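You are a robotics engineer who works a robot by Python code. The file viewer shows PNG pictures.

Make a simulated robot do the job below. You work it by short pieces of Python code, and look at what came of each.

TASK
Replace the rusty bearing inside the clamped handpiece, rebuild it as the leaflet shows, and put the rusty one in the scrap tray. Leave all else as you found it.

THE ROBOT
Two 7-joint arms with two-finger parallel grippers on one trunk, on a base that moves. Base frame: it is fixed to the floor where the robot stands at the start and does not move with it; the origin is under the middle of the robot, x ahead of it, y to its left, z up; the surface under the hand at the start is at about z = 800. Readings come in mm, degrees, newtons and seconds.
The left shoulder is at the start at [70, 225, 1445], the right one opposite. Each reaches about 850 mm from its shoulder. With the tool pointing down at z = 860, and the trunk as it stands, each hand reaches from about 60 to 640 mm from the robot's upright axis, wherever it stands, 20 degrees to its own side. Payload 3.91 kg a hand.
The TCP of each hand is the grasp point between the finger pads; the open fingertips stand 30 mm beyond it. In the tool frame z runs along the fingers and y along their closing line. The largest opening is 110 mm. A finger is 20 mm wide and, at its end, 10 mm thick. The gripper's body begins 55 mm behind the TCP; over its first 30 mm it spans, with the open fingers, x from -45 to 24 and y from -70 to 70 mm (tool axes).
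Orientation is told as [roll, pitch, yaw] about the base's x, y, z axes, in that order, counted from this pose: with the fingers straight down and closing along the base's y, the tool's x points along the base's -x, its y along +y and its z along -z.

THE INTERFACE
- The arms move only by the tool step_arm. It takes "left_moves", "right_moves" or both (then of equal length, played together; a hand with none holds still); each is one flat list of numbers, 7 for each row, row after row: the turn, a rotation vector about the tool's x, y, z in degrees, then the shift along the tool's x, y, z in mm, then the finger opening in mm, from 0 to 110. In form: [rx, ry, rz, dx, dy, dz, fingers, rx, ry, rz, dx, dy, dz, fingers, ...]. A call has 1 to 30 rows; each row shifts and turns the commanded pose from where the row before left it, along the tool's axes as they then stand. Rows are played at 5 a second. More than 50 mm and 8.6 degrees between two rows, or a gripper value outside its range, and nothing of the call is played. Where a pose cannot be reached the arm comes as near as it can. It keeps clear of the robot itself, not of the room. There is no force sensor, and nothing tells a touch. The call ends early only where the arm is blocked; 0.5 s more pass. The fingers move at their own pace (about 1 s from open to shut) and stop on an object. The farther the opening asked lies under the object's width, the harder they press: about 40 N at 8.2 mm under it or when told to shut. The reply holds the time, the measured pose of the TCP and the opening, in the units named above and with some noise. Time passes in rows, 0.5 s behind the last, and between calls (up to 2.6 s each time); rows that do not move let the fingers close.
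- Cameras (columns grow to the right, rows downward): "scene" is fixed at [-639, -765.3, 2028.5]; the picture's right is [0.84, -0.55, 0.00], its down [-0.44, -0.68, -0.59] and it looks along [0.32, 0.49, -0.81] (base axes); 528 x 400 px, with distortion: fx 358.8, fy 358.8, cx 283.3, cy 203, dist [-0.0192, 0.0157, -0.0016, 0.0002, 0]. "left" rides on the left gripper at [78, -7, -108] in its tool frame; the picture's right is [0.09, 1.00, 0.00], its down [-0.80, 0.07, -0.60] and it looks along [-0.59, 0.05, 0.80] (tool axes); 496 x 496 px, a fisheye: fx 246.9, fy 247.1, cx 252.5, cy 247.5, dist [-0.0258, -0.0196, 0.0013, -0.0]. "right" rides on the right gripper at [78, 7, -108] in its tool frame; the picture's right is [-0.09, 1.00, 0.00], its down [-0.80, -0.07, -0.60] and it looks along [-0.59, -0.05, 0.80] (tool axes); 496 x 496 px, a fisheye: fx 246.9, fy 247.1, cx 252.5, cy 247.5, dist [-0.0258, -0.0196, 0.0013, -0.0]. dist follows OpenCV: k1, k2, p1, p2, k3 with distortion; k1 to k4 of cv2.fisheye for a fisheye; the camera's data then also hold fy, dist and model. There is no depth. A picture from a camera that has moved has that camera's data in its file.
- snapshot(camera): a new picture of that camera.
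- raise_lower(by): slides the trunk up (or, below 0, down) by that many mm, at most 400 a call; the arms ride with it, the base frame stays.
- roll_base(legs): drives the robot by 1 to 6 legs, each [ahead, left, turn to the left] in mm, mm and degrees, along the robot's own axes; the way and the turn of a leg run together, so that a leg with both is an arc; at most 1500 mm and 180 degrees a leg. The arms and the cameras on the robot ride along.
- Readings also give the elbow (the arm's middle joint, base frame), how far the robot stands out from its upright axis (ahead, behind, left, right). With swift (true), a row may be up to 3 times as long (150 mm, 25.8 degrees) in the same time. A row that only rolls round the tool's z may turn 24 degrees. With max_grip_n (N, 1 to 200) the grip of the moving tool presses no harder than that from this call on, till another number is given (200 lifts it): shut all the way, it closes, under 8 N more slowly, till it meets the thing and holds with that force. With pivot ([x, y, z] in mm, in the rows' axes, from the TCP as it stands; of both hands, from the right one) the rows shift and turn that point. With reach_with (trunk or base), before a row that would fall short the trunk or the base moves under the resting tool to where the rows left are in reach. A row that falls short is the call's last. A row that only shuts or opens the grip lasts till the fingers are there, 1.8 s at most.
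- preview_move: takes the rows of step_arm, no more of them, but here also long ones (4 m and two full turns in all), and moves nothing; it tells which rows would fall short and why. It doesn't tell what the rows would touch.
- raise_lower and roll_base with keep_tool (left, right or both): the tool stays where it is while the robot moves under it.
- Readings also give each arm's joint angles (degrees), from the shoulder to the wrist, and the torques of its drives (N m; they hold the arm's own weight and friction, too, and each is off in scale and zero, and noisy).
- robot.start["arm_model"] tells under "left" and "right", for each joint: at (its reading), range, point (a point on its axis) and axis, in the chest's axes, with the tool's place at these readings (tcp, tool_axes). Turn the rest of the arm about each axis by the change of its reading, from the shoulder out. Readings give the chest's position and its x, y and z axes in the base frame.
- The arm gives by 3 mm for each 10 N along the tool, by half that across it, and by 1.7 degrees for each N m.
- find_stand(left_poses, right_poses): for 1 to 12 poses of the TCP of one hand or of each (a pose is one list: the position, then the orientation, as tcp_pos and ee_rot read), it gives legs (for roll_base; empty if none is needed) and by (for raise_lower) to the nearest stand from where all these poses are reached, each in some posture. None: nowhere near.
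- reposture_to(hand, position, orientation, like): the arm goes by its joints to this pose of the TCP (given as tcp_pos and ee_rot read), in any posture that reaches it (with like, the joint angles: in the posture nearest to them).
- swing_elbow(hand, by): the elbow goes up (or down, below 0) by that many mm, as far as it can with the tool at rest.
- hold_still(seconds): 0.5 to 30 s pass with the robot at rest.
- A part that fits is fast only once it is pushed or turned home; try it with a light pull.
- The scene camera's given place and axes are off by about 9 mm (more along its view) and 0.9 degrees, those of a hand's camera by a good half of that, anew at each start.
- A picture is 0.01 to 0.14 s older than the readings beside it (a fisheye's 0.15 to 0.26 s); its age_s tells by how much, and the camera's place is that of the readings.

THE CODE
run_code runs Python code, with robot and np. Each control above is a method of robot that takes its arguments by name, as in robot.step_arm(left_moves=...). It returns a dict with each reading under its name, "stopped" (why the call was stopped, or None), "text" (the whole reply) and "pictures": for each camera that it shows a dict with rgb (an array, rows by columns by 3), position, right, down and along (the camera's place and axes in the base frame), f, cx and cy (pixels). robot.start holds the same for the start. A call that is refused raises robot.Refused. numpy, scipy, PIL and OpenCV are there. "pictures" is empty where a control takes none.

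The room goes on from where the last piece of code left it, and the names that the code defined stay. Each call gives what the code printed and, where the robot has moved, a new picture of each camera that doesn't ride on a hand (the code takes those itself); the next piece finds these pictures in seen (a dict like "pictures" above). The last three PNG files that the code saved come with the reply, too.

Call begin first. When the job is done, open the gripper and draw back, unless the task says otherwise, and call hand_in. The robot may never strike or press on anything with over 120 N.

Request:
begin()

```text
The code runs in /workdir/runs/start0.
time_s: 0.0
left_tcp_pos: [455.1, 252.5, 1068.2]
left_ee_rot: [-0.1, 0.2, 0.0]
left_grip_width: 110.1
left_joint angles: [66.9, 53.1, -80.4, 98.8, -82.8, -15.0, 133.7]
left_joint torques: [11.93, 1.07, 7.49, 2.91, -0.23, 0.05, -0.11]
left_elbow: [251.9, 453.5, 1371.8]
right_tcp_pos: [501.2, -136.3, 1012.8]
right_ee_rot: [-0.1, 0.0, 0.0]
right_grip_width: 110.3
right_joint angles: [11.2, -4.6, -5.8, 89.1, -18.0, -101.1, 24.3]
right_joint torques: [10.17, -2.0, -1.84, 9.48, -0.17, 0.09, 0.2]
right_elbow: [150.2, -195.4, 1155.9]
trunk travel left (down, up): [-940.0, 0.0]
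robot x, y, heading: [-3.2, -0.5, 0.1]
stands out: [550.0, 265.0, 526.0, 283.0]
chest position: [6.1, 1.5, 1444.7]
chest axes: [[1.0, 0.0, -0.0039], [0.0, 1.0, -0.001], [0.0039, 0.001, 1.0]]
at 0 s; pictures: scene
```

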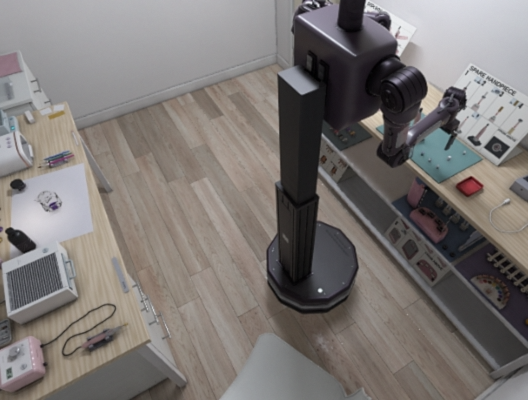

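```python
from PIL import Image
import cv2, json
print(robot.start.keys())
print(robot.start['arm_model'])
def save(p,name,scale=2):
    im=Image.fromarray(p['rgb']); im=im.resize((im.width*scale,im.height*scale),Image.LANCZOS); im.save(name)
L=robot.snapshot(camera='left'); R=robot.snapshot(camera='right')
print(L['text'])
print({k:v for k,v in L['pictures']['left'].items() if k!='rgb'})
save(L['pictures']['left'],'l.png'); save(R['pictures']['right'],'r.png'); save(robot.start['pictures']['scene'],'s.png',3)
```

```text
dict_keys(['stopped', 'text', 'time_s', 'left_tcp_pos', 'left_ee_rot', 'left_grip_width', 'left_joint angles', 'left_joint torques', 'left_elbow', 'right_tcp_pos', 'right_ee_rot', 'right_grip_width', 'right_joint angles', 'right_joint torques', 'right_elbow', 'trunk travel left (down, up)', 'robot x, y, heading', 'stands out', 'chest position', 'chest axes', 'pictures', 'arm_model'])
{'left': {'at': [66.86, 53.07, -80.44, 98.81, -82.82, -15.04, 133.66], 'range': [[-66.0, 170.0], [-23.0, 147.0], [-147.0, 147.0], [2.0, 144.0], [-84.0, 84.0], [-115.0, 115.0], [-172.0, 172.0]], 'point': [[64.4, 153.5, 0.6], [64.4, 223.5, 0.7], [114.2, 295.5, -20.3], [246.3, 451.6, -72.3], [458.2, 263.8, -110.8], [445.2, 249.8, -183.3], [445.6, 249.9, -238.3]], 'axis': [[0.0, -1.0, -0.001], [0.3894, -0.0009, 0.9211], [-0.5534, -0.7996, 0.2331], [-0.2616, -0.0988, -0.9601], [-0.668, -0.6995, 0.254], [-0.7239, 0.6899, -0.0039], [-0.0067, -0.0014, 1.0]], 'slides': [False, False, False, False, False, False, False], 'tcp': [446.5, 250.1, -373.3], 'tool_axes': [[-1.0, -0.0007, -0.0067], [-0.0007, 1.0, 0.0014], [0.0067, 0.0014, -1.0]]}, 'right': {'at': [11.22, -4.63, -5.84, 89.07, -17.95, -101.08, 24.27], 'range': [[-66.0, 170.0], [-23.0, 147.0], [-147.0, 147.0], [2.0, 144.0], [-84.0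, 84.0], [-115.0, 115.0], [-172.0, 172.0]], 'point': [[64.4, -156.5, 0.3], [64.4, -226.5, 0.2], [82.2, -219.1, -87.7], [143.2, -199.9, -288.7], [425.2, -169.1, -254.3], [492.1, -138.9, -239.4], [492.5, -138.8, -294.4]], 'axis': [[0.0, -1.0, -0.001], [-0.9801, 0.0002, -0.1984], [0.1977, 0.0817, -0.9768], [0.1157, -0.9915, -0.0595], [0.1819, 0.08, -0.9801], [0.411, -0.9116, 0.0018], [0.0068, 0.0011, -1.0]], 'slides': [False, False, False, False, False, False, False], 'tcp': [493.4, -138.7, -429.4], 'tool_axes': [[-1.0, -0.0001, -0.0068], [-0.0001, 1.0, 0.0011], [0.0068, 0.0011, -1.0]]}}
taken
{'position': array([ 376.7,  246.1, 1175.2]), 'right': array([-0.0883,  0.9961, -0.0011]), 'down': array([0.8023, 0.0718, 0.5926]), 'along': array([ 0.5904,  0.0515, -0.8055]), 'f': 246.9, 'cx': 252.5, 'cy': 247.5, 'fy': 247.1, 'dist': array([-0.0258, -0.0196,  0.0013, -0.    ]), 'model': 'fisheye', 'age_s': 0.249}
at 0 s; pictures: l.png, r.png, s.png
```

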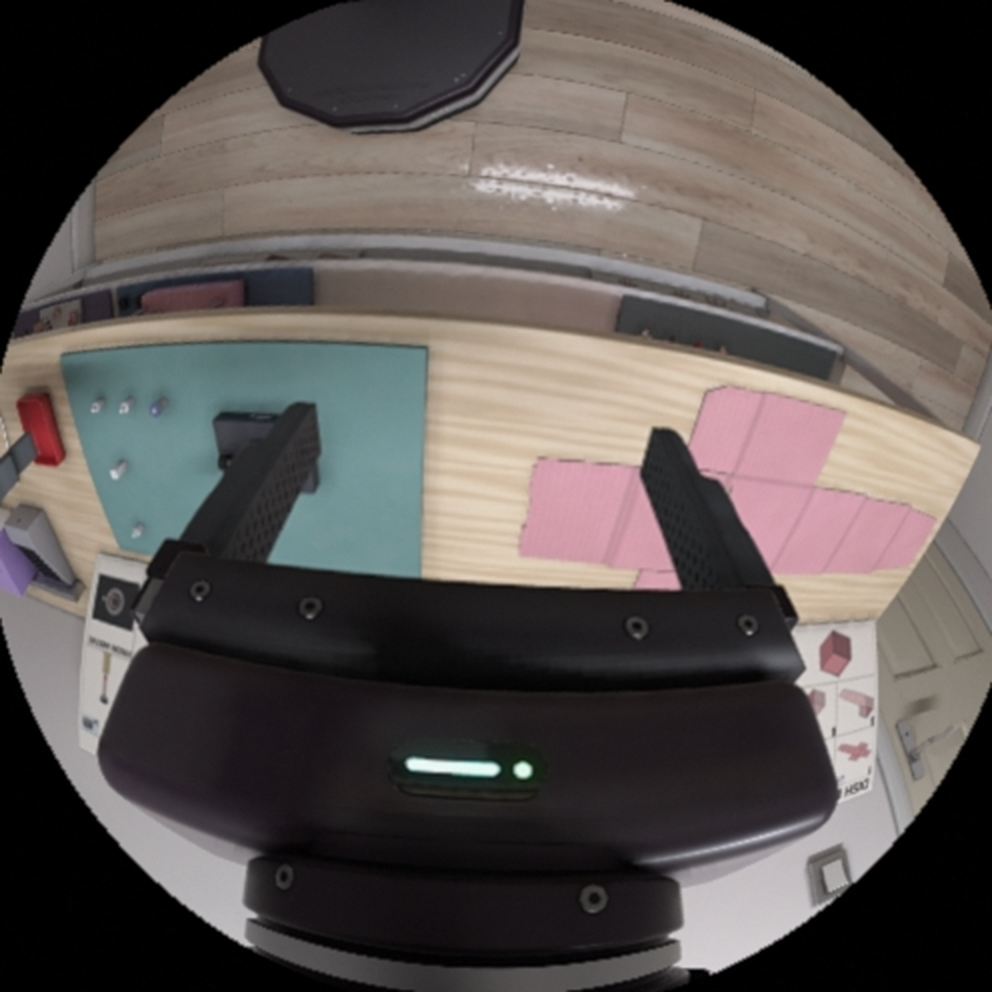

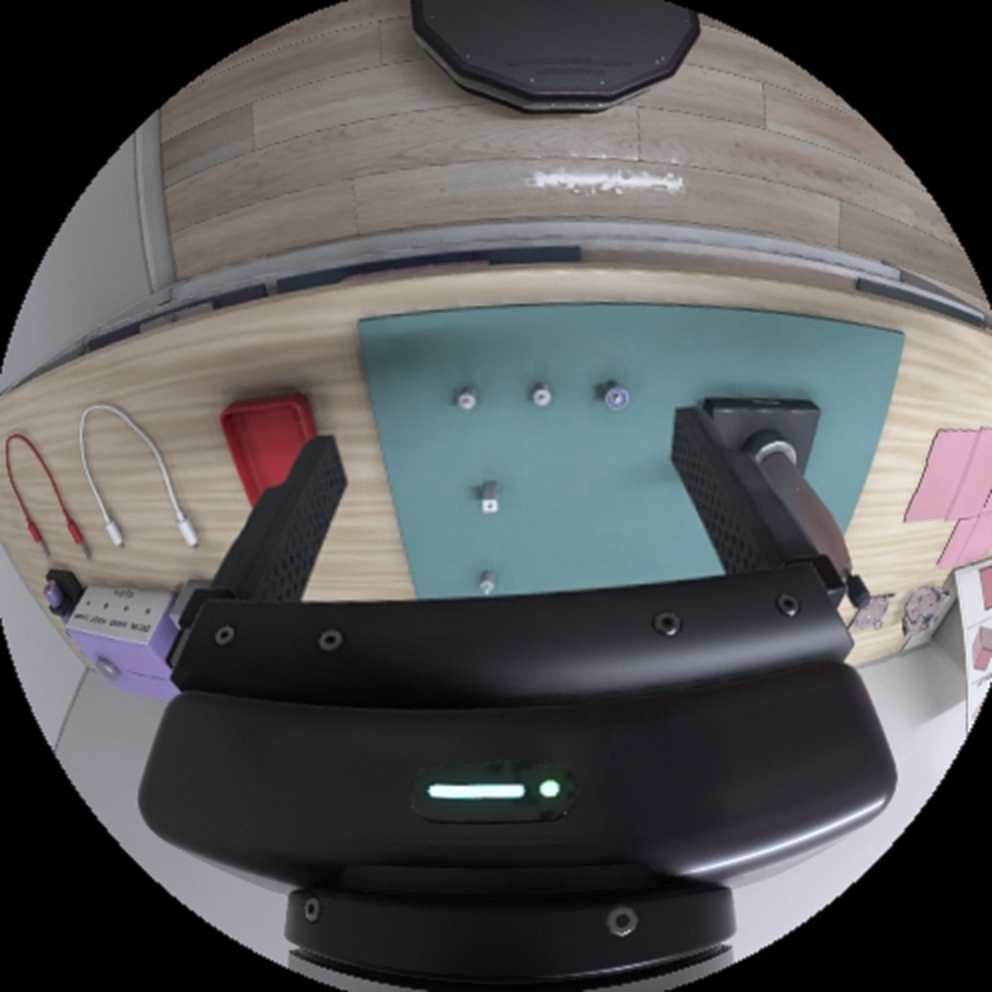

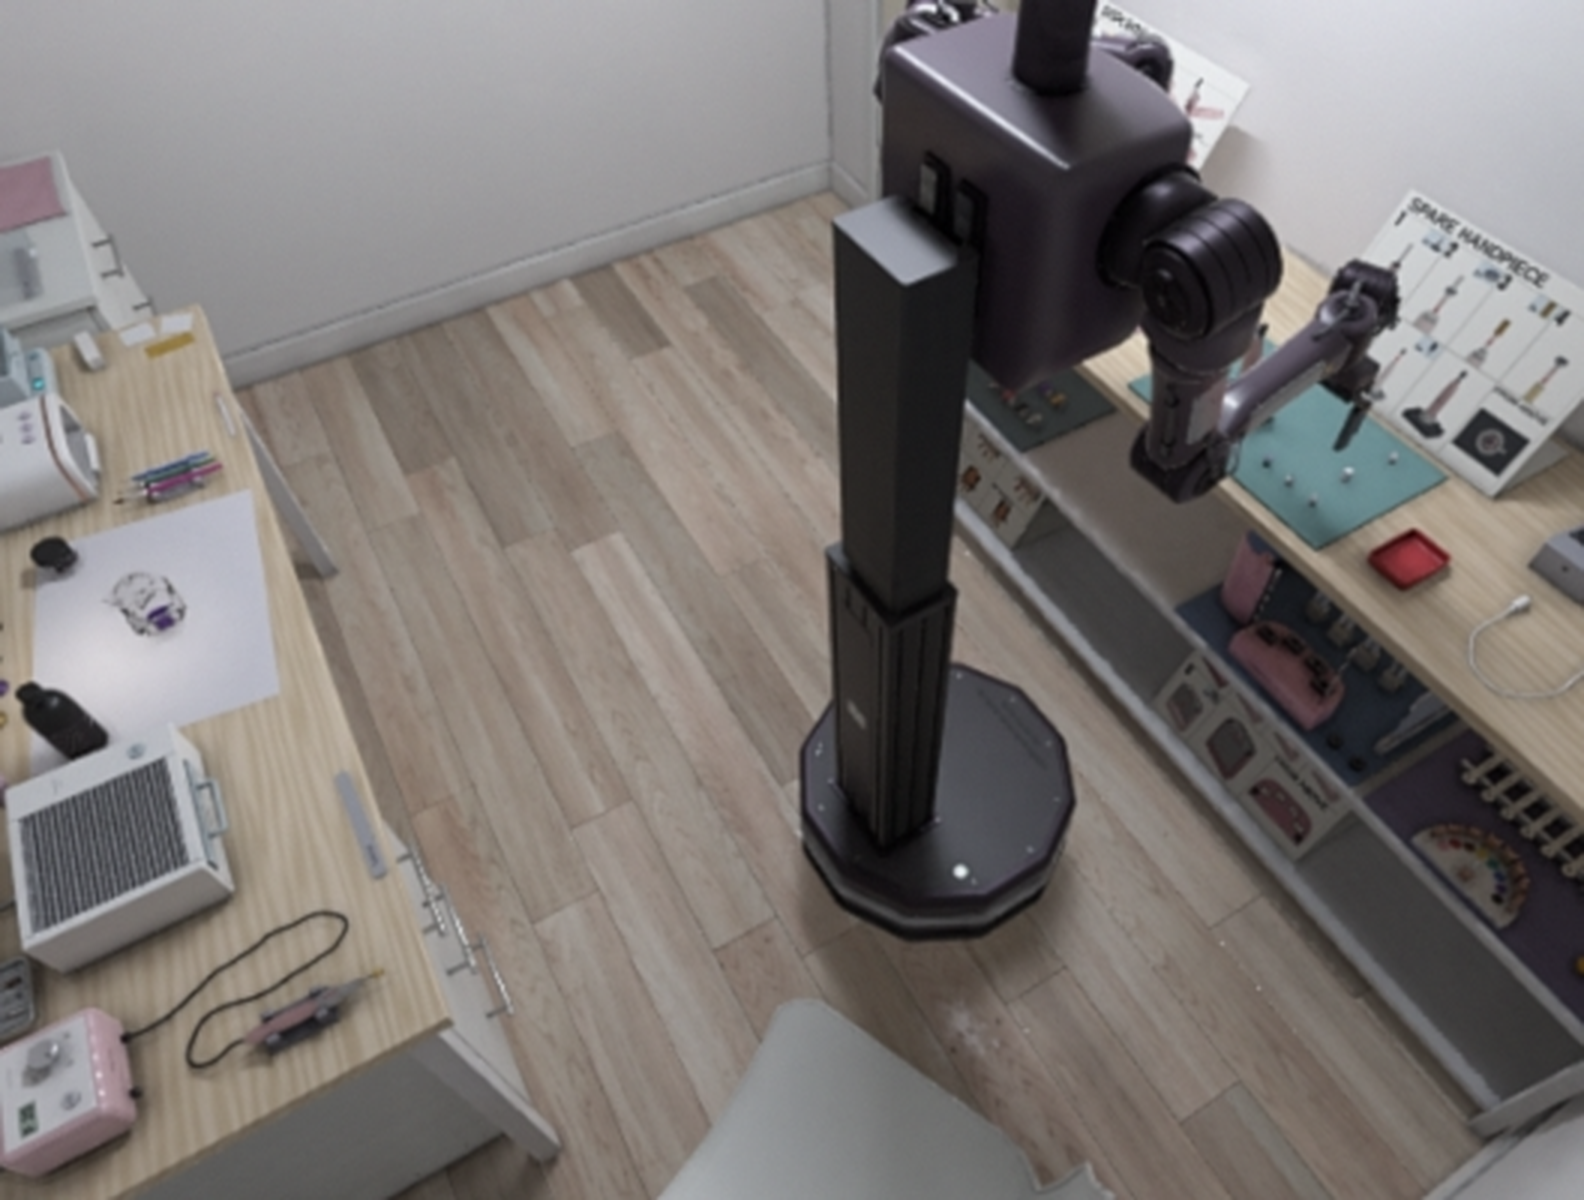

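```python
from scipy.spatial.transform import Rotation as Rot
R0=np.diag([-1.,1,-1])
def rpy2R(r): return Rot.from_euler('xyz',r,degrees=True).as_matrix()@R0
def R2rpy(R): return Rot.from_matrix(R@R0.T).as_euler('xyz',degrees=True)
state={'last':robot.start}
cmd={h:[np.array(robot.start[h+'_tcp_pos'],float),rpy2R(robot.start[h+'_ee_rot']),110.] for h in('left','right')}
def upd(r):
    state['last']=r; return r
def meas(h): 
    r=state['last']; return np.array(r[h+'_tcp_pos'],float),rpy2R(r[h+'_ee_rot'])
def sync(h):
    p,R=meas(h); cmd[h][0]=p; cmd[h][1]=R
def rows_to(p0,Ra,p1,Rb,g,step=40,astep=7,nmin=1):
    rv=Rot.from_matrix(Ra.T@Rb).as_rotvec(degrees=True)
    n=int(max(nmin,np.ceil(np.linalg.norm(p1-p0)/step),np.ceil(np.linalg.norm(rv)/astep)))
    rows=[];Rc=Ra.copy()
    for i in range(n):
        d=Rc.T@((p1-p0)/n)
        rows.append(list(rv/n)+list(d)+[g])
        Rc=Rc@Rot.from_rotvec(rv/n,degrees=True).as_matrix()
    return rows
def show(r,h):
    print(h,'t',r['time_s'],'pos',r[h+'_tcp_pos'],'rot',r[h+'_ee_rot'],'grip',r[h+'_grip_width'],'stopped',r['stopped'])
def play(h,rows,quiet=False,**kw):
    r=None
    for i in range(0,len(rows),30):
        ch=rows[i:i+30]
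        r=upd(robot.step_arm(**{h+'_moves':[float(x) for row in ch for x in row]},**kw))
        for row in ch:
            cmd[h][0]=cmd[h][0]+cmd[h][1]@np.array(row[3:6]); cmd[h][1]=cmd[h][1]@Rot.from_rotvec(row[:3],degrees=True).as_matrix(); cmd[h][2]=row[6]
        if r['stopped']:
            print('STOPPED',r['text']); break
    if not quiet: show(r,h)
    return r
def go(h,p=None,rpy=None,g=None,step=40,astep=7,nmin=1,preview=False,pad=0,**kw):
    p0,Ra,g0=cmd[h]
    p1=p0 if p is None else np.array(p,float)
    Rb=Ra if rpy is None else (rpy if np.shape(rpy)==(3,3) else rpy2R(rpy))
    g=g0 if g is None else g
    rows=rows_to(p0,Ra,p1,Rb,g,step,astep,nmin)+[[0,0,0,0,0,0,g]]*pad
    if preview:
        print(robot.preview_move(**{h+'_moves':[float(x) for row in rows[:30] for x in row]})['text']); return
    return play(h,rows,**kw)
def proj(pic,P):
    P=np.atleast_2d(np.array(P,float))-pic['position']
    X=np.stack([P@pic['right'],P@pic['down'],P@pic['along']],1)
    d=pic['dist']
    if pic.get('model')=='fisheye':
        r=np.hypot(X[:,0],X[:,1]); th=np.arctan2(r,X[:,2])
        td=th*(1+d[0]*th**2+d[1]*th**4+d[2]*th**6+d[3]*th**8)
        s=td/np.maximum(r,1e-9)
        return np.stack([pic['f']*X[:,0]*s+pic['cx'],pic['fy']*X[:,1]*s+pic['cy']],1)
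    K=np.array([[pic['f'],0,pic['cx']],[0,pic.get('fy',pic['f']),pic['cy']],[0,0,1]])
    return cv2.projectPoints(X,np.zeros(3),np.zeros(3),K,np.array(d,float))[0][:,0]
def ray(pic,u,v):
    d=pic['dist']
    x=(u-pic['cx'])/pic['f']; y=(v-pic['cy'])/pic.get('fy',pic['f'])
    if pic.get('model')=='fisheye':
        td=np.hypot(x,y); th=td
        for _ in range(20): th=td/(1+d[0]*th**2+d[1]*th**4+d[2]*th**6+d[3]*th**8)
        c=np.array([np.sin(th)*x/max(td,1e-9),np.sin(th)*y/max(td,1e-9),np.cos(th)])
    else:
        K=np.array([[pic['f'],0,pic['cx']],[0,pic.get('fy',pic['f']),pic['cy']],[0,0,1]])
        q=cv2.undistortPoints(np.array([[[u,v]]],float),K,np.array(d,float))[0,0]; c=np.array([q[0],q[1],1]); c/=np.linalg.norm(c)
    return c[0]*pic['right']+c[1]*pic['down']+c[2]*pic['along']
def onz(pic,u,v,z):
    d=ray(pic,u,v); return pic['position']+d*(z-pic['position'][2])/d[2]
def view(pic,target,fov=40,size=900,up=(0,0,1),name=None):
    # virtual pinhole view toward target
    a=np.array(target,float)-pic['position']; a/=np.linalg.norm(a)
    rt=np.cross(a,up); rt/=np.linalg.norm(rt); dn=np.cross(a,rt)
    f=size/2/np.tan(np.radians(fov/2))
    u,v=np.meshgrid(np.arange(size)-(size-1)/2,np.arange(size)-(size-1)/2)
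    D=a+u[...,None]/f*rt+v[...,None]/f*dn
    uv=proj(pic,pic['position']+D.reshape(-1,3)*100).reshape(size,size,2).astype(np.float32)
    im=cv2.remap(pic['rgb'],uv[...,0],uv[...,1],cv2.INTER_CUBIC)
    if name: Image.fromarray(im).save(name)
    return dict(rgb=im,position=pic['position'],right=rt,down=dn,along=a,f=f,fy=f,cx=(size-1)/2,cy=(size-1)/2,dist=np.zeros(5),model='pin')
def snap(h):
    r=robot.snapshot(camera=h); p=r['pictures'][h]
    if h!='scene': p['tcp']=meas(h)
    return p
pr=R['pictures']['right']; pl=L['pictures']['left']
for n,(u,v) in dict(b1=(467,400),b2=(541,397),b3=(616,398),sq=(490,505),p5=(486,582),tray=(270,440),clampc=(765,445),matA=(358,320),matB=(904,333)).items():
    print(n,onz(pr,u/2,v/2,810).round())
ps=robot.start['pictures']['scene']
for n,(u,v) in dict(leafBR=(1497,497),matA=(1320,546),matC=(1447,476),tray=(1408,560)).items(): print(n,onz(ps,u/3,v/3,800).round())
go('right',[540,-150,1060],[0,-45,0],preview=True)
```

```text
b1 [ 567. -169.  810.]
b2 [ 569. -118.  810.]
b3 [573. -65. 810.]
sq [ 659. -163.  810.]
p5 [ 747. -176.  810.]
tray [ 581. -330.  810.]
clampc [619.  63. 810.]
matA [ 499. -234.  810.]
matB [512. 197. 810.]
leafBR [ 798. -381.  800.]
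matA [ 496. -299.  800.]
matC [ 769. -310.  800.]
tray [ 584. -389.  800.]
every row is in reach
at 0 s; pictures: scene
```

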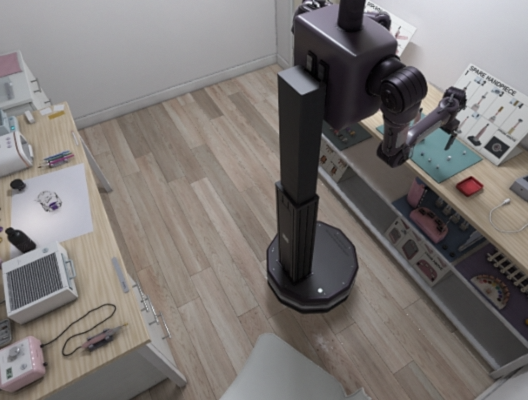

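```python
go('right',[600,-190,1090],[0,-45,0])
p1=snap('right'); save(p1,'r.png')
view(p1,[850,-190,930],fov=80,size=1100,name='v.png');
```

```text
right t 1.9 pos [599.5, -191.3, 1090.6] rot [0.3, -45.0, -0.3] grip 110.3 stopped None
at 2 s; pictures: scene, r.png, v.png
```

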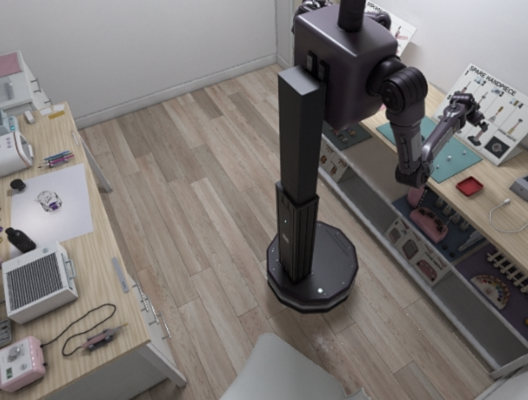

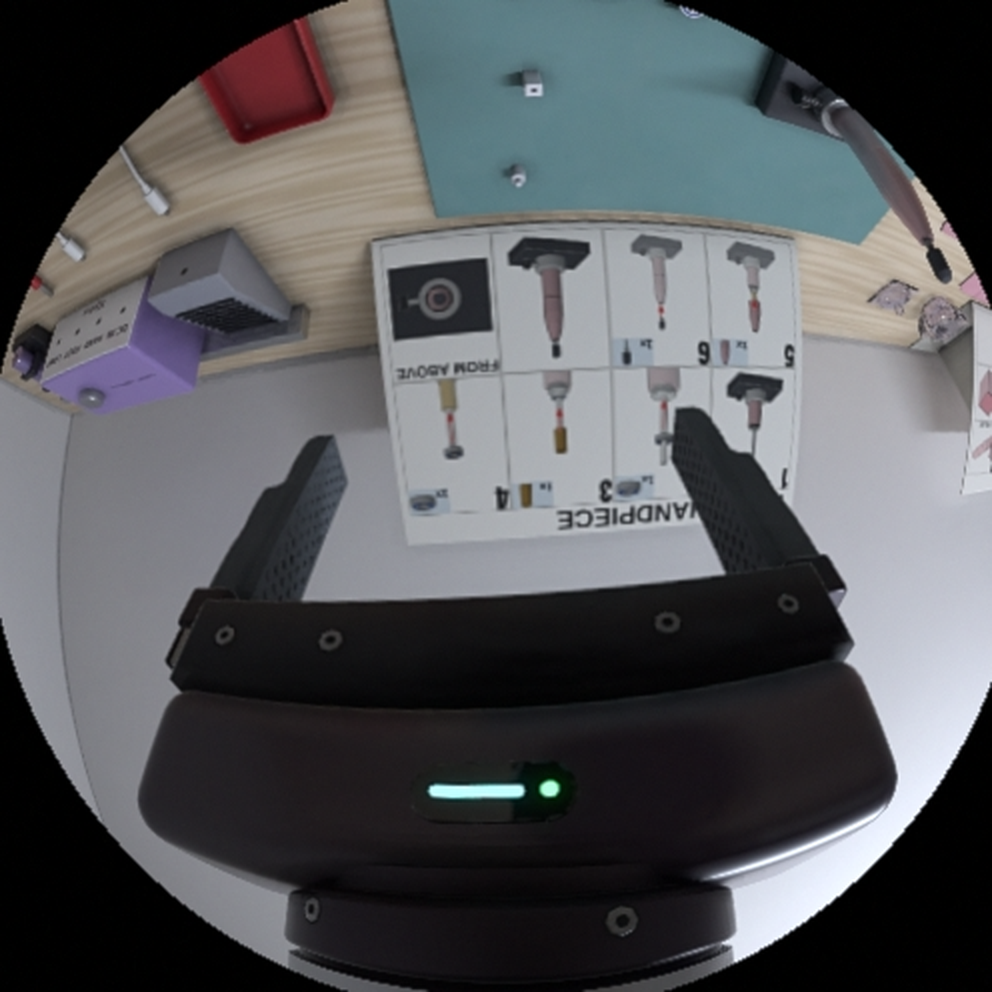

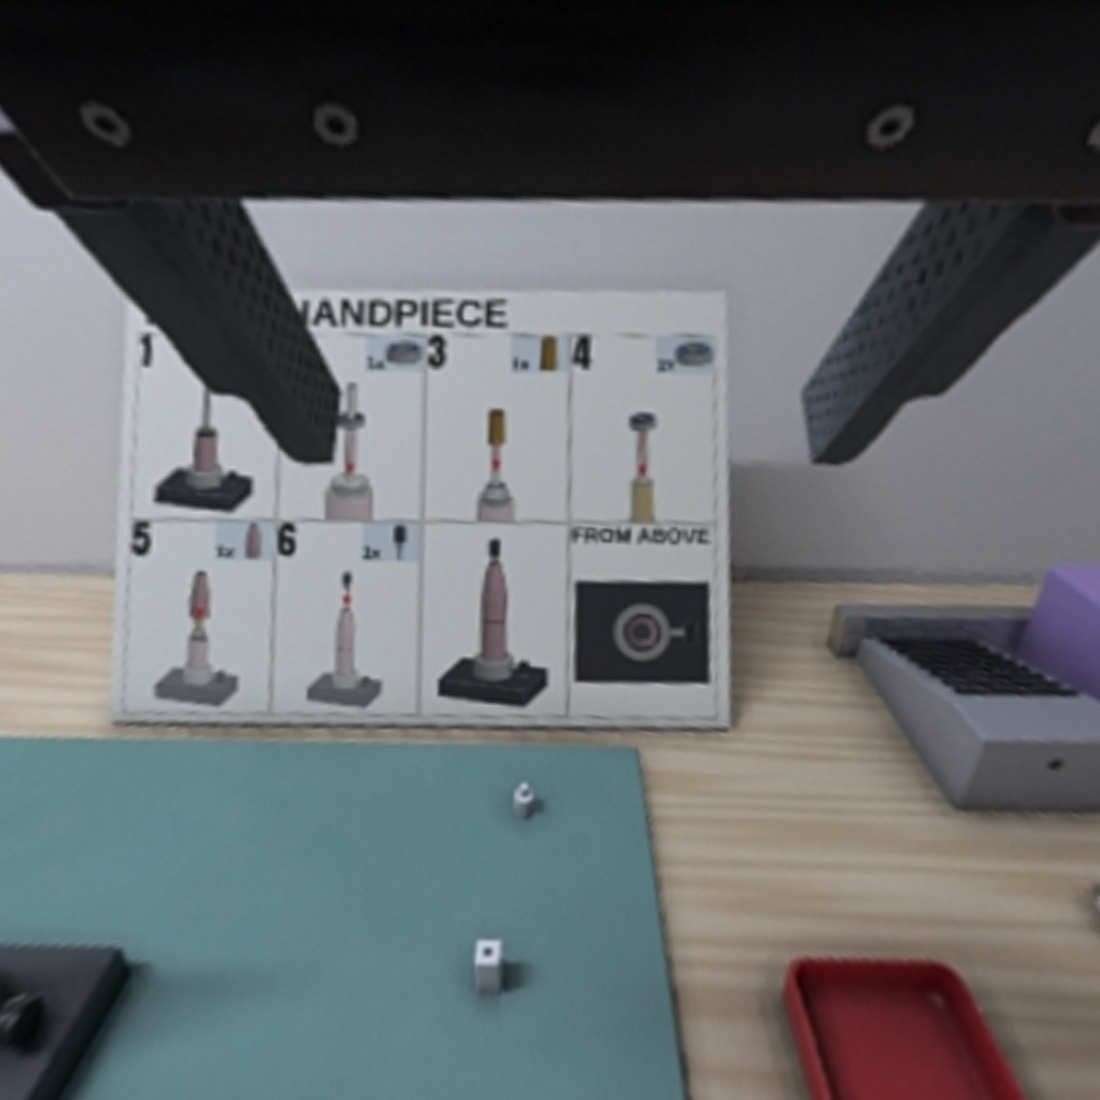

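```python
def tri(obs):
    A=np.zeros((3,3));b=np.zeros(3);rs=[]
    for pic,u,v in obs:
        d=ray(pic,u,v);M=np.eye(3)-np.outer(d,d);A+=M;b+=M@pic['position'];rs.append((M,pic['position']))
    P=np.linalg.solve(A,b)
    return P.round(1),[round(float(np.linalg.norm(M@(P-o))),1) for M,o in rs]
print('sq',tri([(pr,490/2,505/2),(p1,534/2,90/2),(pl,118/2,471/2)]))
print('p5',tri([(pr,486/2,586/2),(p1,518/2,180/2),(pl,137/2,532/2)]))
print('matA',tri([(pr,358/2,320/2),(pl,62/2,353/2)]))
print('matB',tri([(pr,904/2,333/2),(pl,428/2,347/2)]))
print('bit top',tri([(pr,862/2,602/2),(p1,943/2,278/2)]))
print('leaf BR',onz(p1,372/2,240/2,800),'BL',onz(p1,795/2,238/2,800))
print('leaf TR',tri([(p1,408/2,545/2),(ps,1600/3,300/3)]))
print('leaf TL',tri([(p1,790/2,525/2),(ps,1412/3,190/3)]))
```

```text
sq (array([ 642.7, -160.7,  831.5]), [0.1, 7.1, 7.0])
p5 (array([ 734.7, -174.1,  827.9]), [1.2, 7.3, 6.1])
matA (array([ 497.8, -235.3,  807.3]), [1.6, 1.6])
matB (array([509.7, 197. , 809.5]), [2.2, 2.2])
bit top (array([621.1,  58.7, 981.6]), [2.6, 2.6])
leaf BR [ 828.9674821  -314.51887683  800.        ] BL [840.00779456 123.75694451 800.        ]
leaf TR (array([ 909. , -305. , 1078.3]), [5.9, 5.9])
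leaf TL (array([ 844.5,    7.8, 1099.7]), [22.2, 22.2])
at 2 s; pictures: none, as the robot has not moved
```

```python
go('right',[740,-170,1060],[0,-50,0])
p2=snap('right'); 
view(p2,[870,-170,950],fov=80,size=1100,name='v.png');
go('right',[760,-40,1085],[0,-50,0])
p3=snap('right'); 
view(p3,[870,-20,960],fov=80,size=1100,name='v2.png');
```

```text
right t 3.2 pos [739.7, -169.9, 1059.0] rot [-0.1, -50.0, -0.1] grip 110.3 stopped None
right t 5.3 pos [758.7, -42.9, 1083.9] rot [-0.2, -50.1, -0.1] grip 110.3 stopped None
at 5 s; pictures: scene, v.png, v2.png
```

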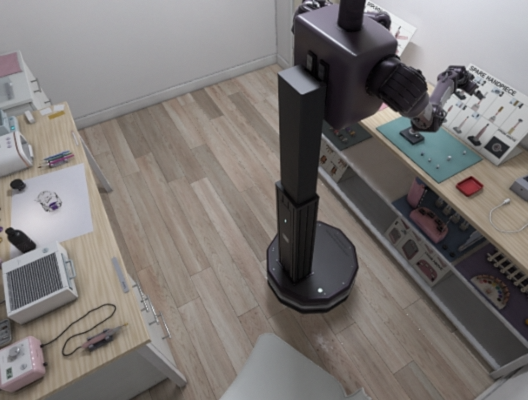

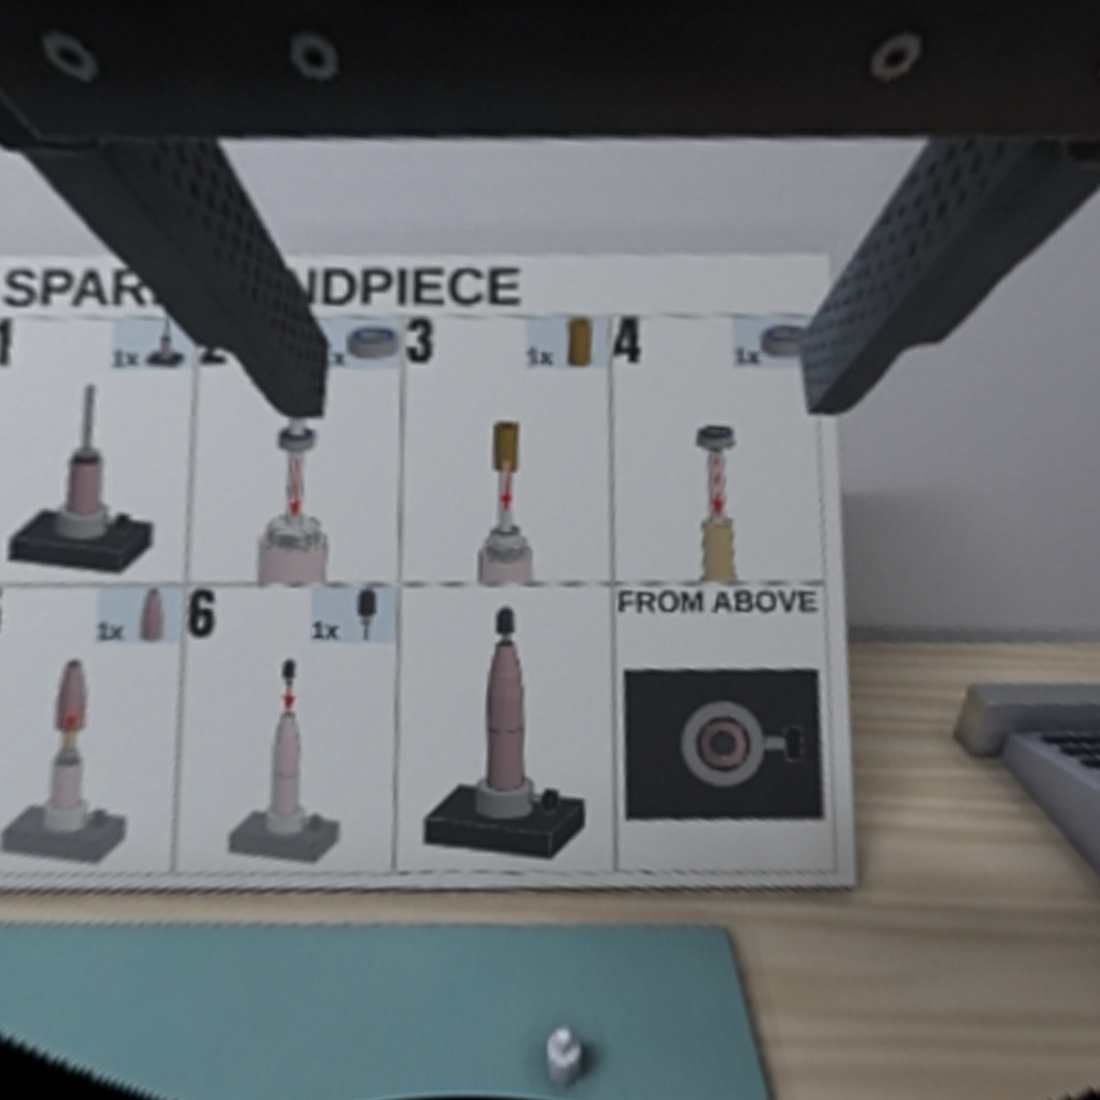

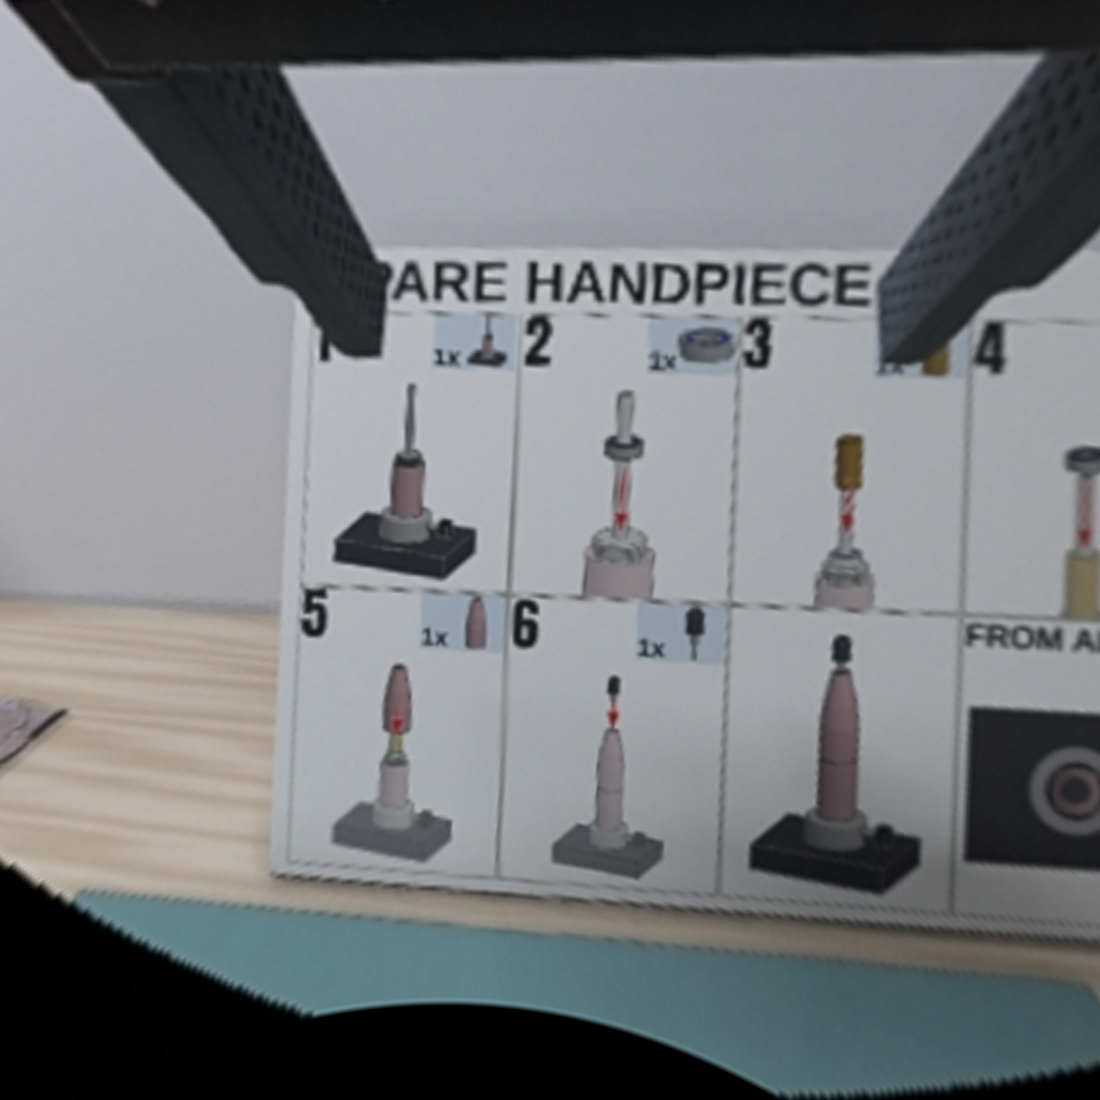

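```python
go('right',[810,-90,1075],[0,-52,0])
p4=snap('right'); 
view(p4,[885,-90,985],fov=75,size=1200,name='v.png');
save(p4,'r.png')
```

```text
right t 6.6 pos [810.1, -93.0, 1073.2] rot [0.3, -51.9, -0.5] grip 110.3 stopped None
at 7 s; pictures: scene, v.png, r.png
```

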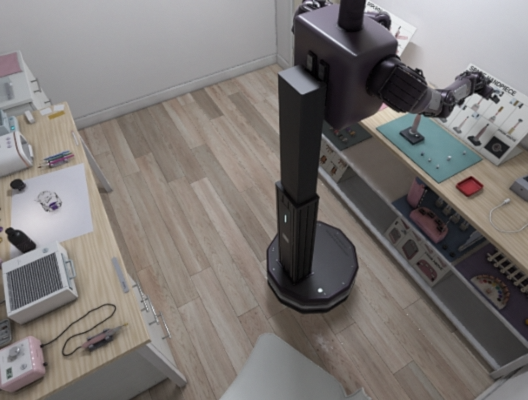

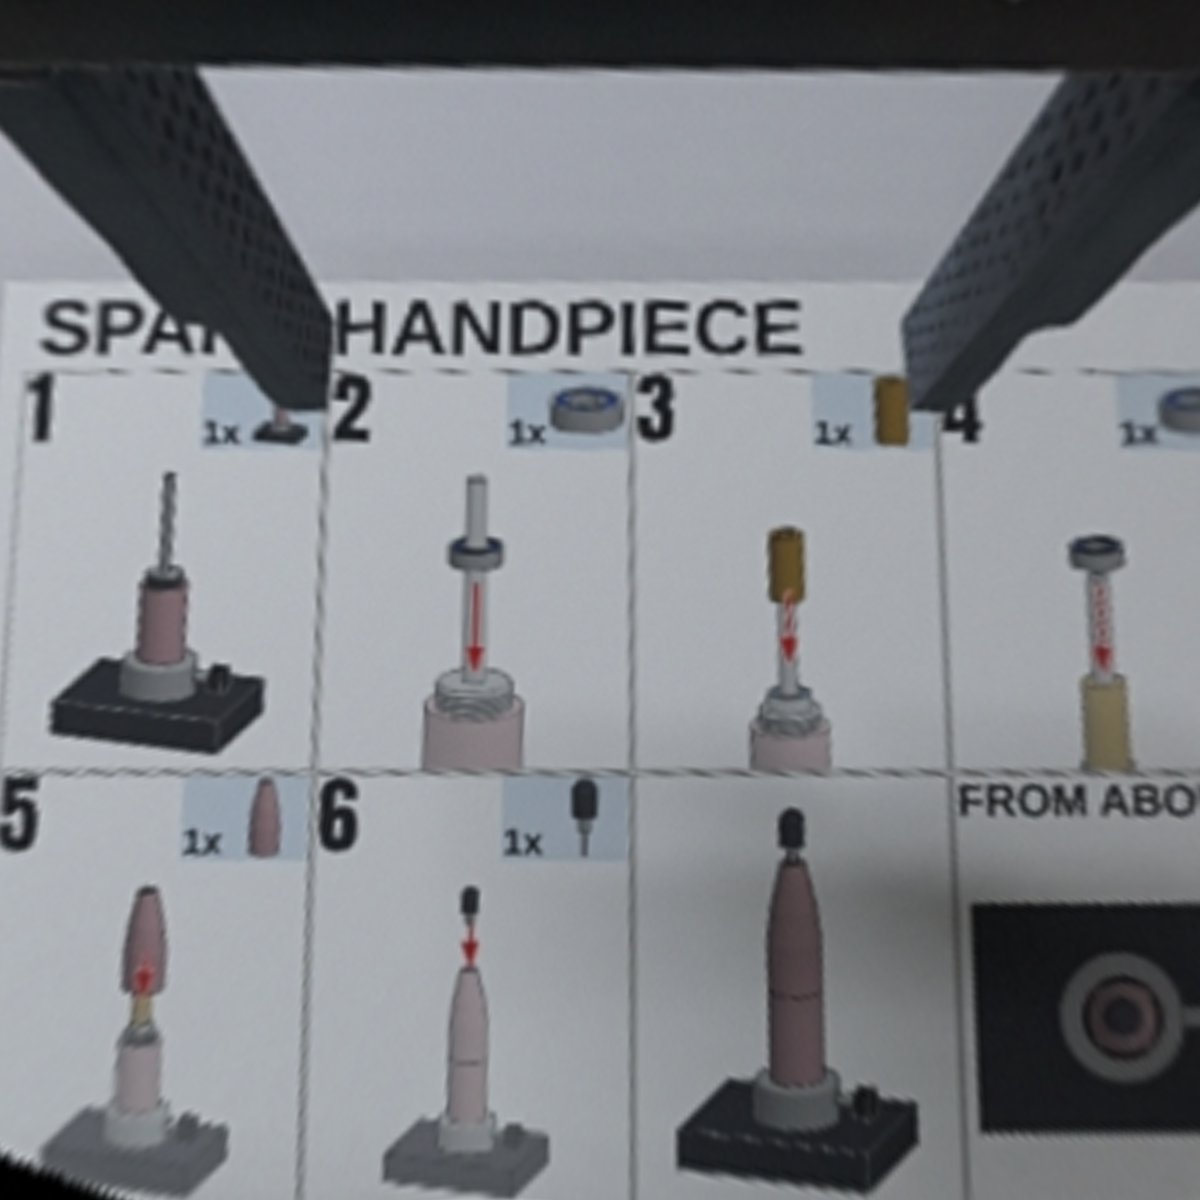

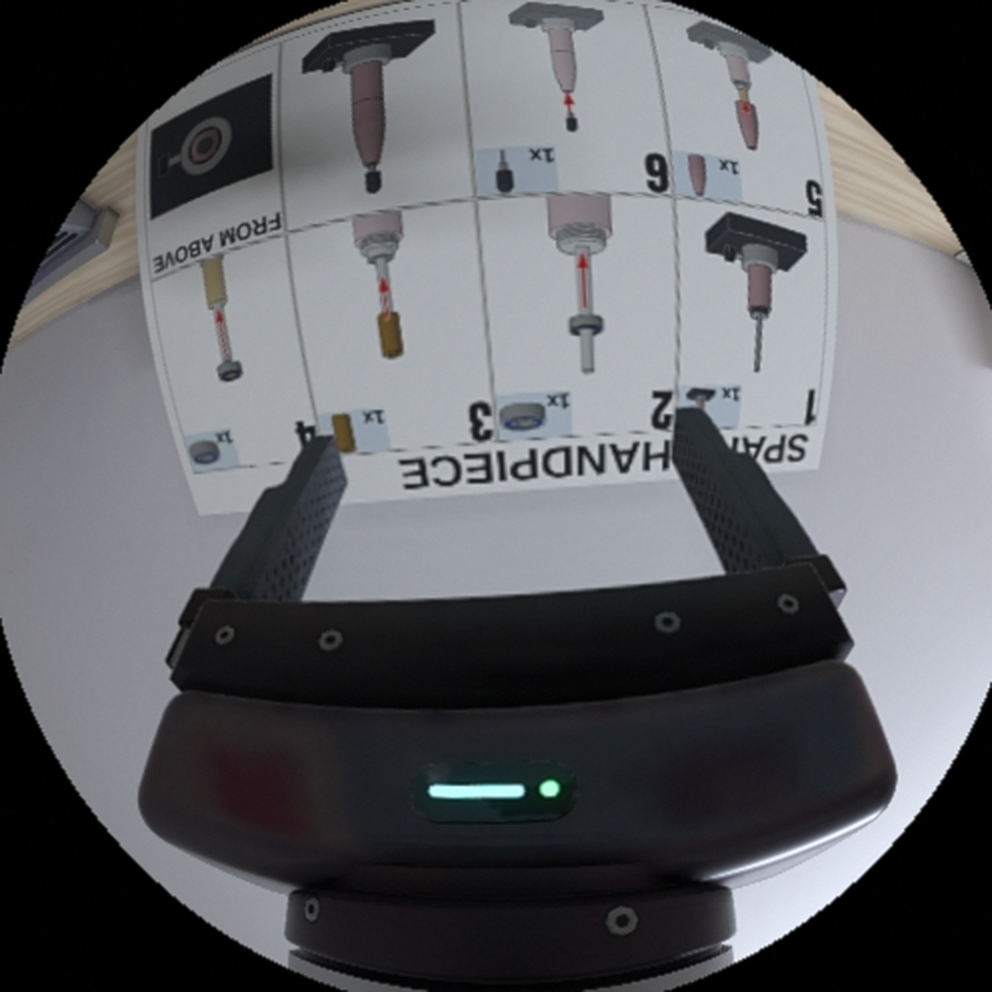

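```python
go('right',[600,-190,1100],[0,-30,0])
go('right',[470,-170,1100],[0,0,0])
for i in range(6):
    r=upd(robot.hold_still(seconds=0.5)); print(r['right_tcp_pos'],r['right_ee_rot'],r['left_tcp_pos'],r['left_ee_rot'],r['robot x, y, heading'],r['right_grip_width'])
print(r['text'])
poses=[[621,59,900,0,0,0],[621,59,1120,0,0,0],[570,-65,835,0,0,0],[735,-174,860,0,0,0],[580,-330,850,0,0,0],[621,59,960,0,0,90],[621,59,960,0,0,-90]]
print(robot.find_stand(right_poses=poses)['text'])
```

```text
right t 8.3 pos [597.2, -193.0, 1100.0] rot [0.3, -30.1, -0.1] grip 110.3 stopped None
right t 13.3 pos [469.3, -171.6, 1097.1] rot [0.0, 0.2, -0.1] grip 110.3 stopped None
[468.9, -171.4, 1097.6] [0.0, 0.2, 0.0] [455.3, 251.3, 1066.9] [-0.2, 0.2, 0.0] [-3.2, -0.5, 0.1] 110.3
[469.0, -171.5, 1097.6] [0.0, 0.2, -0.1] [455.3, 251.3, 1066.8] [-0.2, 0.2, 0.0] [-3.2, -0.5, 0.1] 110.3
[469.0, -171.5, 1097.6] [0.0, 0.2, -0.1] [455.4, 251.3, 1066.8] [-0.2, 0.2, 0.0] [-3.2, -0.5, 0.1] 110.3
[469.0, -171.5, 1097.6] [0.0, 0.2, -0.1] [455.4, 251.3, 1066.8] [-0.2, 0.2, 0.0] [-3.2, -0.5, 0.1] 110.3
[469.0, -171.5, 1097.6] [0.0, 0.2, -0.1] [455.4, 251.3, 1066.9] [-0.2, 0.2, 0.0] [-3.2, -0.5, 0.1] 110.3
[469.0, -171.5, 1097.6] [0.0, 0.2, -0.1] [455.3, 251.3, 1066.8] [-0.2, 0.2, 0.0] [-3.2, -0.5, 0.1] 110.3
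time_s: 16.4
left_tcp_pos: [455.3, 251.3, 1066.8]
left_ee_rot: [-0.2, 0.2, 0.0]
left_grip_width: 110.1
left_joint angles: [66.6, 53.1, -80.5, 98.7, -82.5, -15.1, 133.5]
left_joint torques: [12.05, 1.65, 7.08, 2.62, -0.25, 0.08, -0.17]
left_elbow: [249.4, 453.1, 1372.3]
right_tcp_pos: [469.0, -171.5, 1097.6]
right_ee_rot: [0.0, 0.2, -0.1]
right_grip_width: 110.3
right_joint angles: [80.8, 40.9, -93.3, 98.2, -81.8, -8.2, 147.0]
right_joint torques: [13.77, 0.69, 6.46, 2.78, -0.18, 0.05, 0.23]
right_elbow: [309.7, -407.5, 1407.3]
trunk travel left (down, up): [-940.0, 0.0]
robot x, y, heading: [-3.2, -0.5, 0.1]
stands out: [535.0, 265.0, 526.0, 474.0]
chest position: [6.0, 2.1, 1447.3]
chest axes: [[1.0, 0.0, -0.0043], [0.0, 1.0, -0.0004], [0.0043, 0.0004, 1.0]]
legs: [[150.0, 0.0, 0.0]]
by: -300.0
at 16 s; pictures: scene
```

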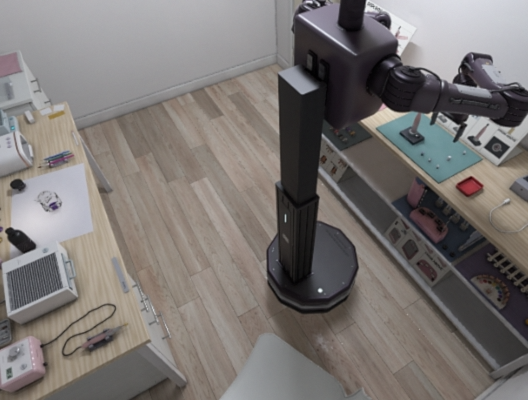

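```python
from scipy.optimize import least_squares
AM=robot.start['arm_model']
def fk(h,q,full=False):
    m=AM[h]; Rr=np.eye(3); t=np.zeros(3); pts=[];axs=[]
    for i in range(7):
        a=np.array(m['axis'][i]); a=a/np.linalg.norm(a); p=np.array(m['point'][i])
        pts.append(Rr@p+t); axs.append(Rr@a)
        Ri=Rot.from_rotvec(a*np.radians(q[i]-m['at'][i])).as_matrix()
        t=t+Rr@(p-Ri@p); Rr=Rr@Ri
    P=Rr@np.array(m['tcp'])+t; Rt=Rr@np.array(m['tool_axes']).T
    return (P,Rt,np.array(pts),np.array(axs)) if full else (P,Rt)
def chest(r=None):
    r=r or state['last']; return np.array(r['chest position']),np.array(r['chest axes']).T
c,C=chest(); P,Rt=fk('right',state['last']['right_joint angles']); print(c+C@P,R2rpy(C@Rt))
def ik(h,p,R,c,q0=None,tries=6,C=np.eye(3)):
    rg=np.array(AM[h]['range']); mid=rg.mean(1); hw=(rg[:,1]-rg[:,0])/2
    best=None; rng=np.random.default_rng(0)
    for k in range(tries):
        qi=np.clip(q0,rg[:,0]+.1,rg[:,1]-.1) if (k==0 and q0 is not None) else mid+hw*rng.uniform(-.7,.7,7)
        def f(q):
            P,Rt=fk(h,q)
            return np.r_[(c+C@P-p),Rot.from_matrix((C@Rt).T@R).as_rotvec()*300,((q-mid)/hw)**4*0.5]
        s=least_squares(f,qi,bounds=(rg[:,0],rg[:,1]),max_nfev=60)
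        e=np.linalg.norm(s.fun[:6]); marg=np.min(hw-np.abs(s.x-mid))
        sc=(e>1)*(1000+e)-marg
        if best is None or sc<best[0]: best=(sc,s.x.round(),round(e,1),round(marg))
    return best[1:]
import time
for cx,cy,cz in [(156,0,1300),(156,50,1350),(126,50,1250)]:
    print('chest',cx,cy,cz)
    for ps_ in [[621,59,920,0,0,0],[621,59,1100,0,0,0],[570,-65,835,0,0,0],[735,-174,880,0,0,0],[580,-330,850,0,0,0],[621,59,960,0,0,90],[621,59,960,0,0,-90]]:
        print(ps_,ik('right',np.array(ps_[:3]),rpy2R(ps_[3:]),np.array([cx,cy,cz]),tries=3))
```

```text
[ 463.38274467 -171.26491755 1100.13299685] [-0.02991037  0.06440621 -0.07876715]
chest 156 0 1300
[621, 59, 920, 0, 0, 0] (array([  20.,  -13.,  -35.,   81.,    5., -105.,   32.]), np.float64(0.0), 10)
[621, 59, 1100, 0, 0, 0] (array([ 133.,  -10., -133.,   88.,  -39.,   44., -168.]), np.float64(0.0), 4)
[570, -65, 835, 0, 0, 0] (array([ 65.,  23., -96.,  87., -73., -22., 152.]), np.float64(0.0), 11)
[735, -174, 880, 0, 0, 0] (array([  78.,   20., -101.,   54.,  -71.,   -0.,  124.]), np.float64(0.0), 13)
[580, -330, 850, 0, 0, 0] (array([  70.,   61., -100.,   94.,  -64.,  -11.,  121.]), np.float64(0.0), 20)
[621, 59, 960, 0, 0, 90] (array([  98.,   -4., -117.,   76.,  -65.,   14.,   82.]), np.float64(0.0), 19)
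[621, 59, 960, 0, 0, -90] (array([ 77., -23., 147.,   2.,  84.,  58.,  17.]), np.float64(86.1), 0)
chest 156 50 1350
[621, 59, 920, 0, 0, 0] (array([  15.,  -11.,  -22.,   81.,  -27., -100.,   50.]), np.float64(0.0), 12)
[621, 59, 1100, 0, 0, 0] (array([ 109.,    7., -112.,   89.,  -71.,   19.,  171.]), np.float64(0.0), 1)
[570, -65, 835, 0, 0, 0] (array([ 53.,  29., -87.,  83., -69., -29., 137.]), np.float64(0.0), 15)
[735, -174, 880, 0, 0, 0] (array([  72.,   22., -100.,   46.,  -67.,   -1.,  115.]), np.float64(0.0), 17)
[580, -330, 850, 0, 0, 0] (array([ 61.,  61., -96.,  83., -57., -10., 110.]), np.float64(0.0), 27)
[621, 59, 960, 0, 0, 90] (array([  91.,    4., -116.,   79.,  -64.,    5.,   76.]), np.float64(0.0), 20)
[621, 59, 960, 0, 0, -90] (array([ 73., -23., 122.,   2.,  83.,  37.,  18.]), np.float64(84.4), 0)
chest 126 50 1250
[621, 59, 920, 0, 0, 0] (array([  94.,    5., -110.,   75.,  -72.,    9.,  161.]), np.float64(0.0), 11)
[621, 59, 1100, 0, 0, 0] (array([ 124.,    3., -116.,   82.,  -71.,   37.,  166.]), np.float64(0.0), 6)
[570, -65, 835, 0, 0, 0] (array([  80.,   30., -106.,   93.,  -70.,  -10.,  153.]), np.float64(0.0), 14)
[735, -174, 880, 0, 0, 0] (array([  89.,   21., -116.,   51.,  -68.,   15.,  124.]), np.float64(0.0), 16)
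[580, -330, 850, 0, 0, 0] (array([  83.,   63., -107.,   90.,  -67.,   -3.,  116.]), np.float64(0.0), 17)
[621, 59, 960, 0, 0, 90] (array([ 107.,    3., -119.,   81.,  -64.,   21.,   78.]), np.float64(0.0), 20)
[621, 59, 960, 0, 0, -90] (array([ 83., -23., 147.,   4.,  84.,  60.,  16.]), np.float64(83.3), 0)
at 16 s; pictures: none, as the robot has not moved
```

```python
go('right',[450,-220,1120],[0,0,45])
go('left',[440,260,1120],[0,0,-20])
r=upd(robot.roll_base(legs=[[140,40,0]])); print(r['text'])
r=upd(robot.raise_lower(by=-100)); print(r['text'])
sync('left'); sync('right')
```

```text
right t 18.2 pos [448.2, -222.6, 1119.4] rot [0.4, 0.1, 45.2] grip 110.3 stopped None
left t 19.9 pos [437.9, 259.0, 1120.0] rot [0.2, -0.2, -20.2] grip 110.1 stopped None
time_s: 22.1
left_tcp_pos: [579.9, 299.1, 1119.8]
left_ee_rot: [0.2, -0.1, -20.2]
left_grip_width: 110.1
left_joint angles: [80.4, 58.3, -89.5, 108.2, -84.1, -7.6, 119.5]
left_joint torques: [10.99, 0.63, 7.14, 1.74, -0.25, 0.04, -0.11]
left_elbow: [382.1, 509.7, 1417.2]
right_tcp_pos: [590.8, -181.8, 1118.9]
right_ee_rot: [0.2, 0.0, 45.1]
right_grip_width: 110.3
right_joint angles: [100.6, 48.9, -115.3, 108.1, -71.2, 1.3, 102.9]
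right_joint torques: [12.76, 0.04, 6.98, 1.74, -0.4, -0.05, 0.27]
right_elbow: [419.7, -398.2, 1478.2]
trunk travel left (down, up): [-941.0, -1.0]
robot x, y, heading: [140.9, 38.8, 0.0]
stands out: [507.0, 265.0, 538.0, 515.0]
chest position: [149.3, 40.8, 1445.8]
chest axes: [[1.0, 0.0001, -0.0054], [-0.0001, 1.0, -0.0005], [0.0054, 0.0005, 1.0]]
time_s: 23.9
left_tcp_pos: [578.5, 299.0, 1021.0]
left_ee_rot: [0.3, -0.2, -20.2]
left_grip_width: 110.1
left_joint angles: [79.8, 58.1, -89.1, 107.9, -84.1, -8.0, 119.3]
left_joint torques: [11.03, -0.18, 6.98, 1.37, -0.12, 0.08, -0.2]
left_elbow: [383.4, 511.8, 1320.3]
right_tcp_pos: [587.7, -182.0, 1019.1]
right_ee_rot: [0.2, -0.2, 45.1]
right_grip_width: 110.3
right_joint angles: [99.9, 48.8, -114.9, 107.7, -71.2, 0.9, 102.6]
right_joint torques: [12.09, -0.95, 5.93, 1.29, -0.09, -0.03, 0.18]
right_elbow: [422.0, -399.5, 1378.4]
trunk travel left (down, up): [-841.0, 99.0]
robot x, y, heading: [140.8, 38.8, 0.0]
stands out: [505.0, 265.0, 537.0, 515.0]
chest position: [147.7, 41.8, 1348.4]
chest axes: [[1.0, 0.0, -0.0038], [0.0, 1.0, -0.0001], [0.0038, 0.0001, 1.0]]
at 24 s; pictures: scene
```

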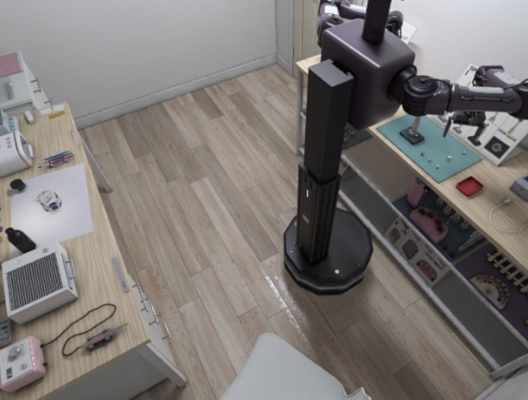

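```python
views=[]
def look(h,keep=True):
    upd(robot.hold_still(seconds=0.6))
    p=snap(h); p['hand']=h; p['g']=state['last'][h+'_grip_width']; p['q']=state['last'][h+'_joint angles']
    if keep: views.append(p)
    return p
def rsave(p,name,scale=2):
    im=Image.fromarray(p['rgb']); im=im.resize((im.width*scale,im.height*scale),Image.LANCZOS); im.save(name)
a=look('right'); 
go('right',[600,-130,930],[0,0,0]); b=look('right'); rsave(b,'a.png')
view(b,[600,-120,815],fov=70,size=1000,up=(1,0,0),name='b.png')
go('right',[600,-110,940],[0,0,70]); c_=look('right'); rsave(c_,'c.png')
print(state['last']['right_joint angles'])
```

```text
right t 26.5 pos [600.6, -130.6, 930.4] rot [-0.1, 0.2, -0.1] grip 110.3 stopped None
right t 30.3 pos [601.4, -109.7, 940.6] rot [0.1, 0.1, 69.7] grip 110.3 stopped None
[94.0, 31.2, -122.2, 97.2, -59.7, -0.3, 85.3]
at 31 s; pictures: scene, a.png, b.png, c.png
```

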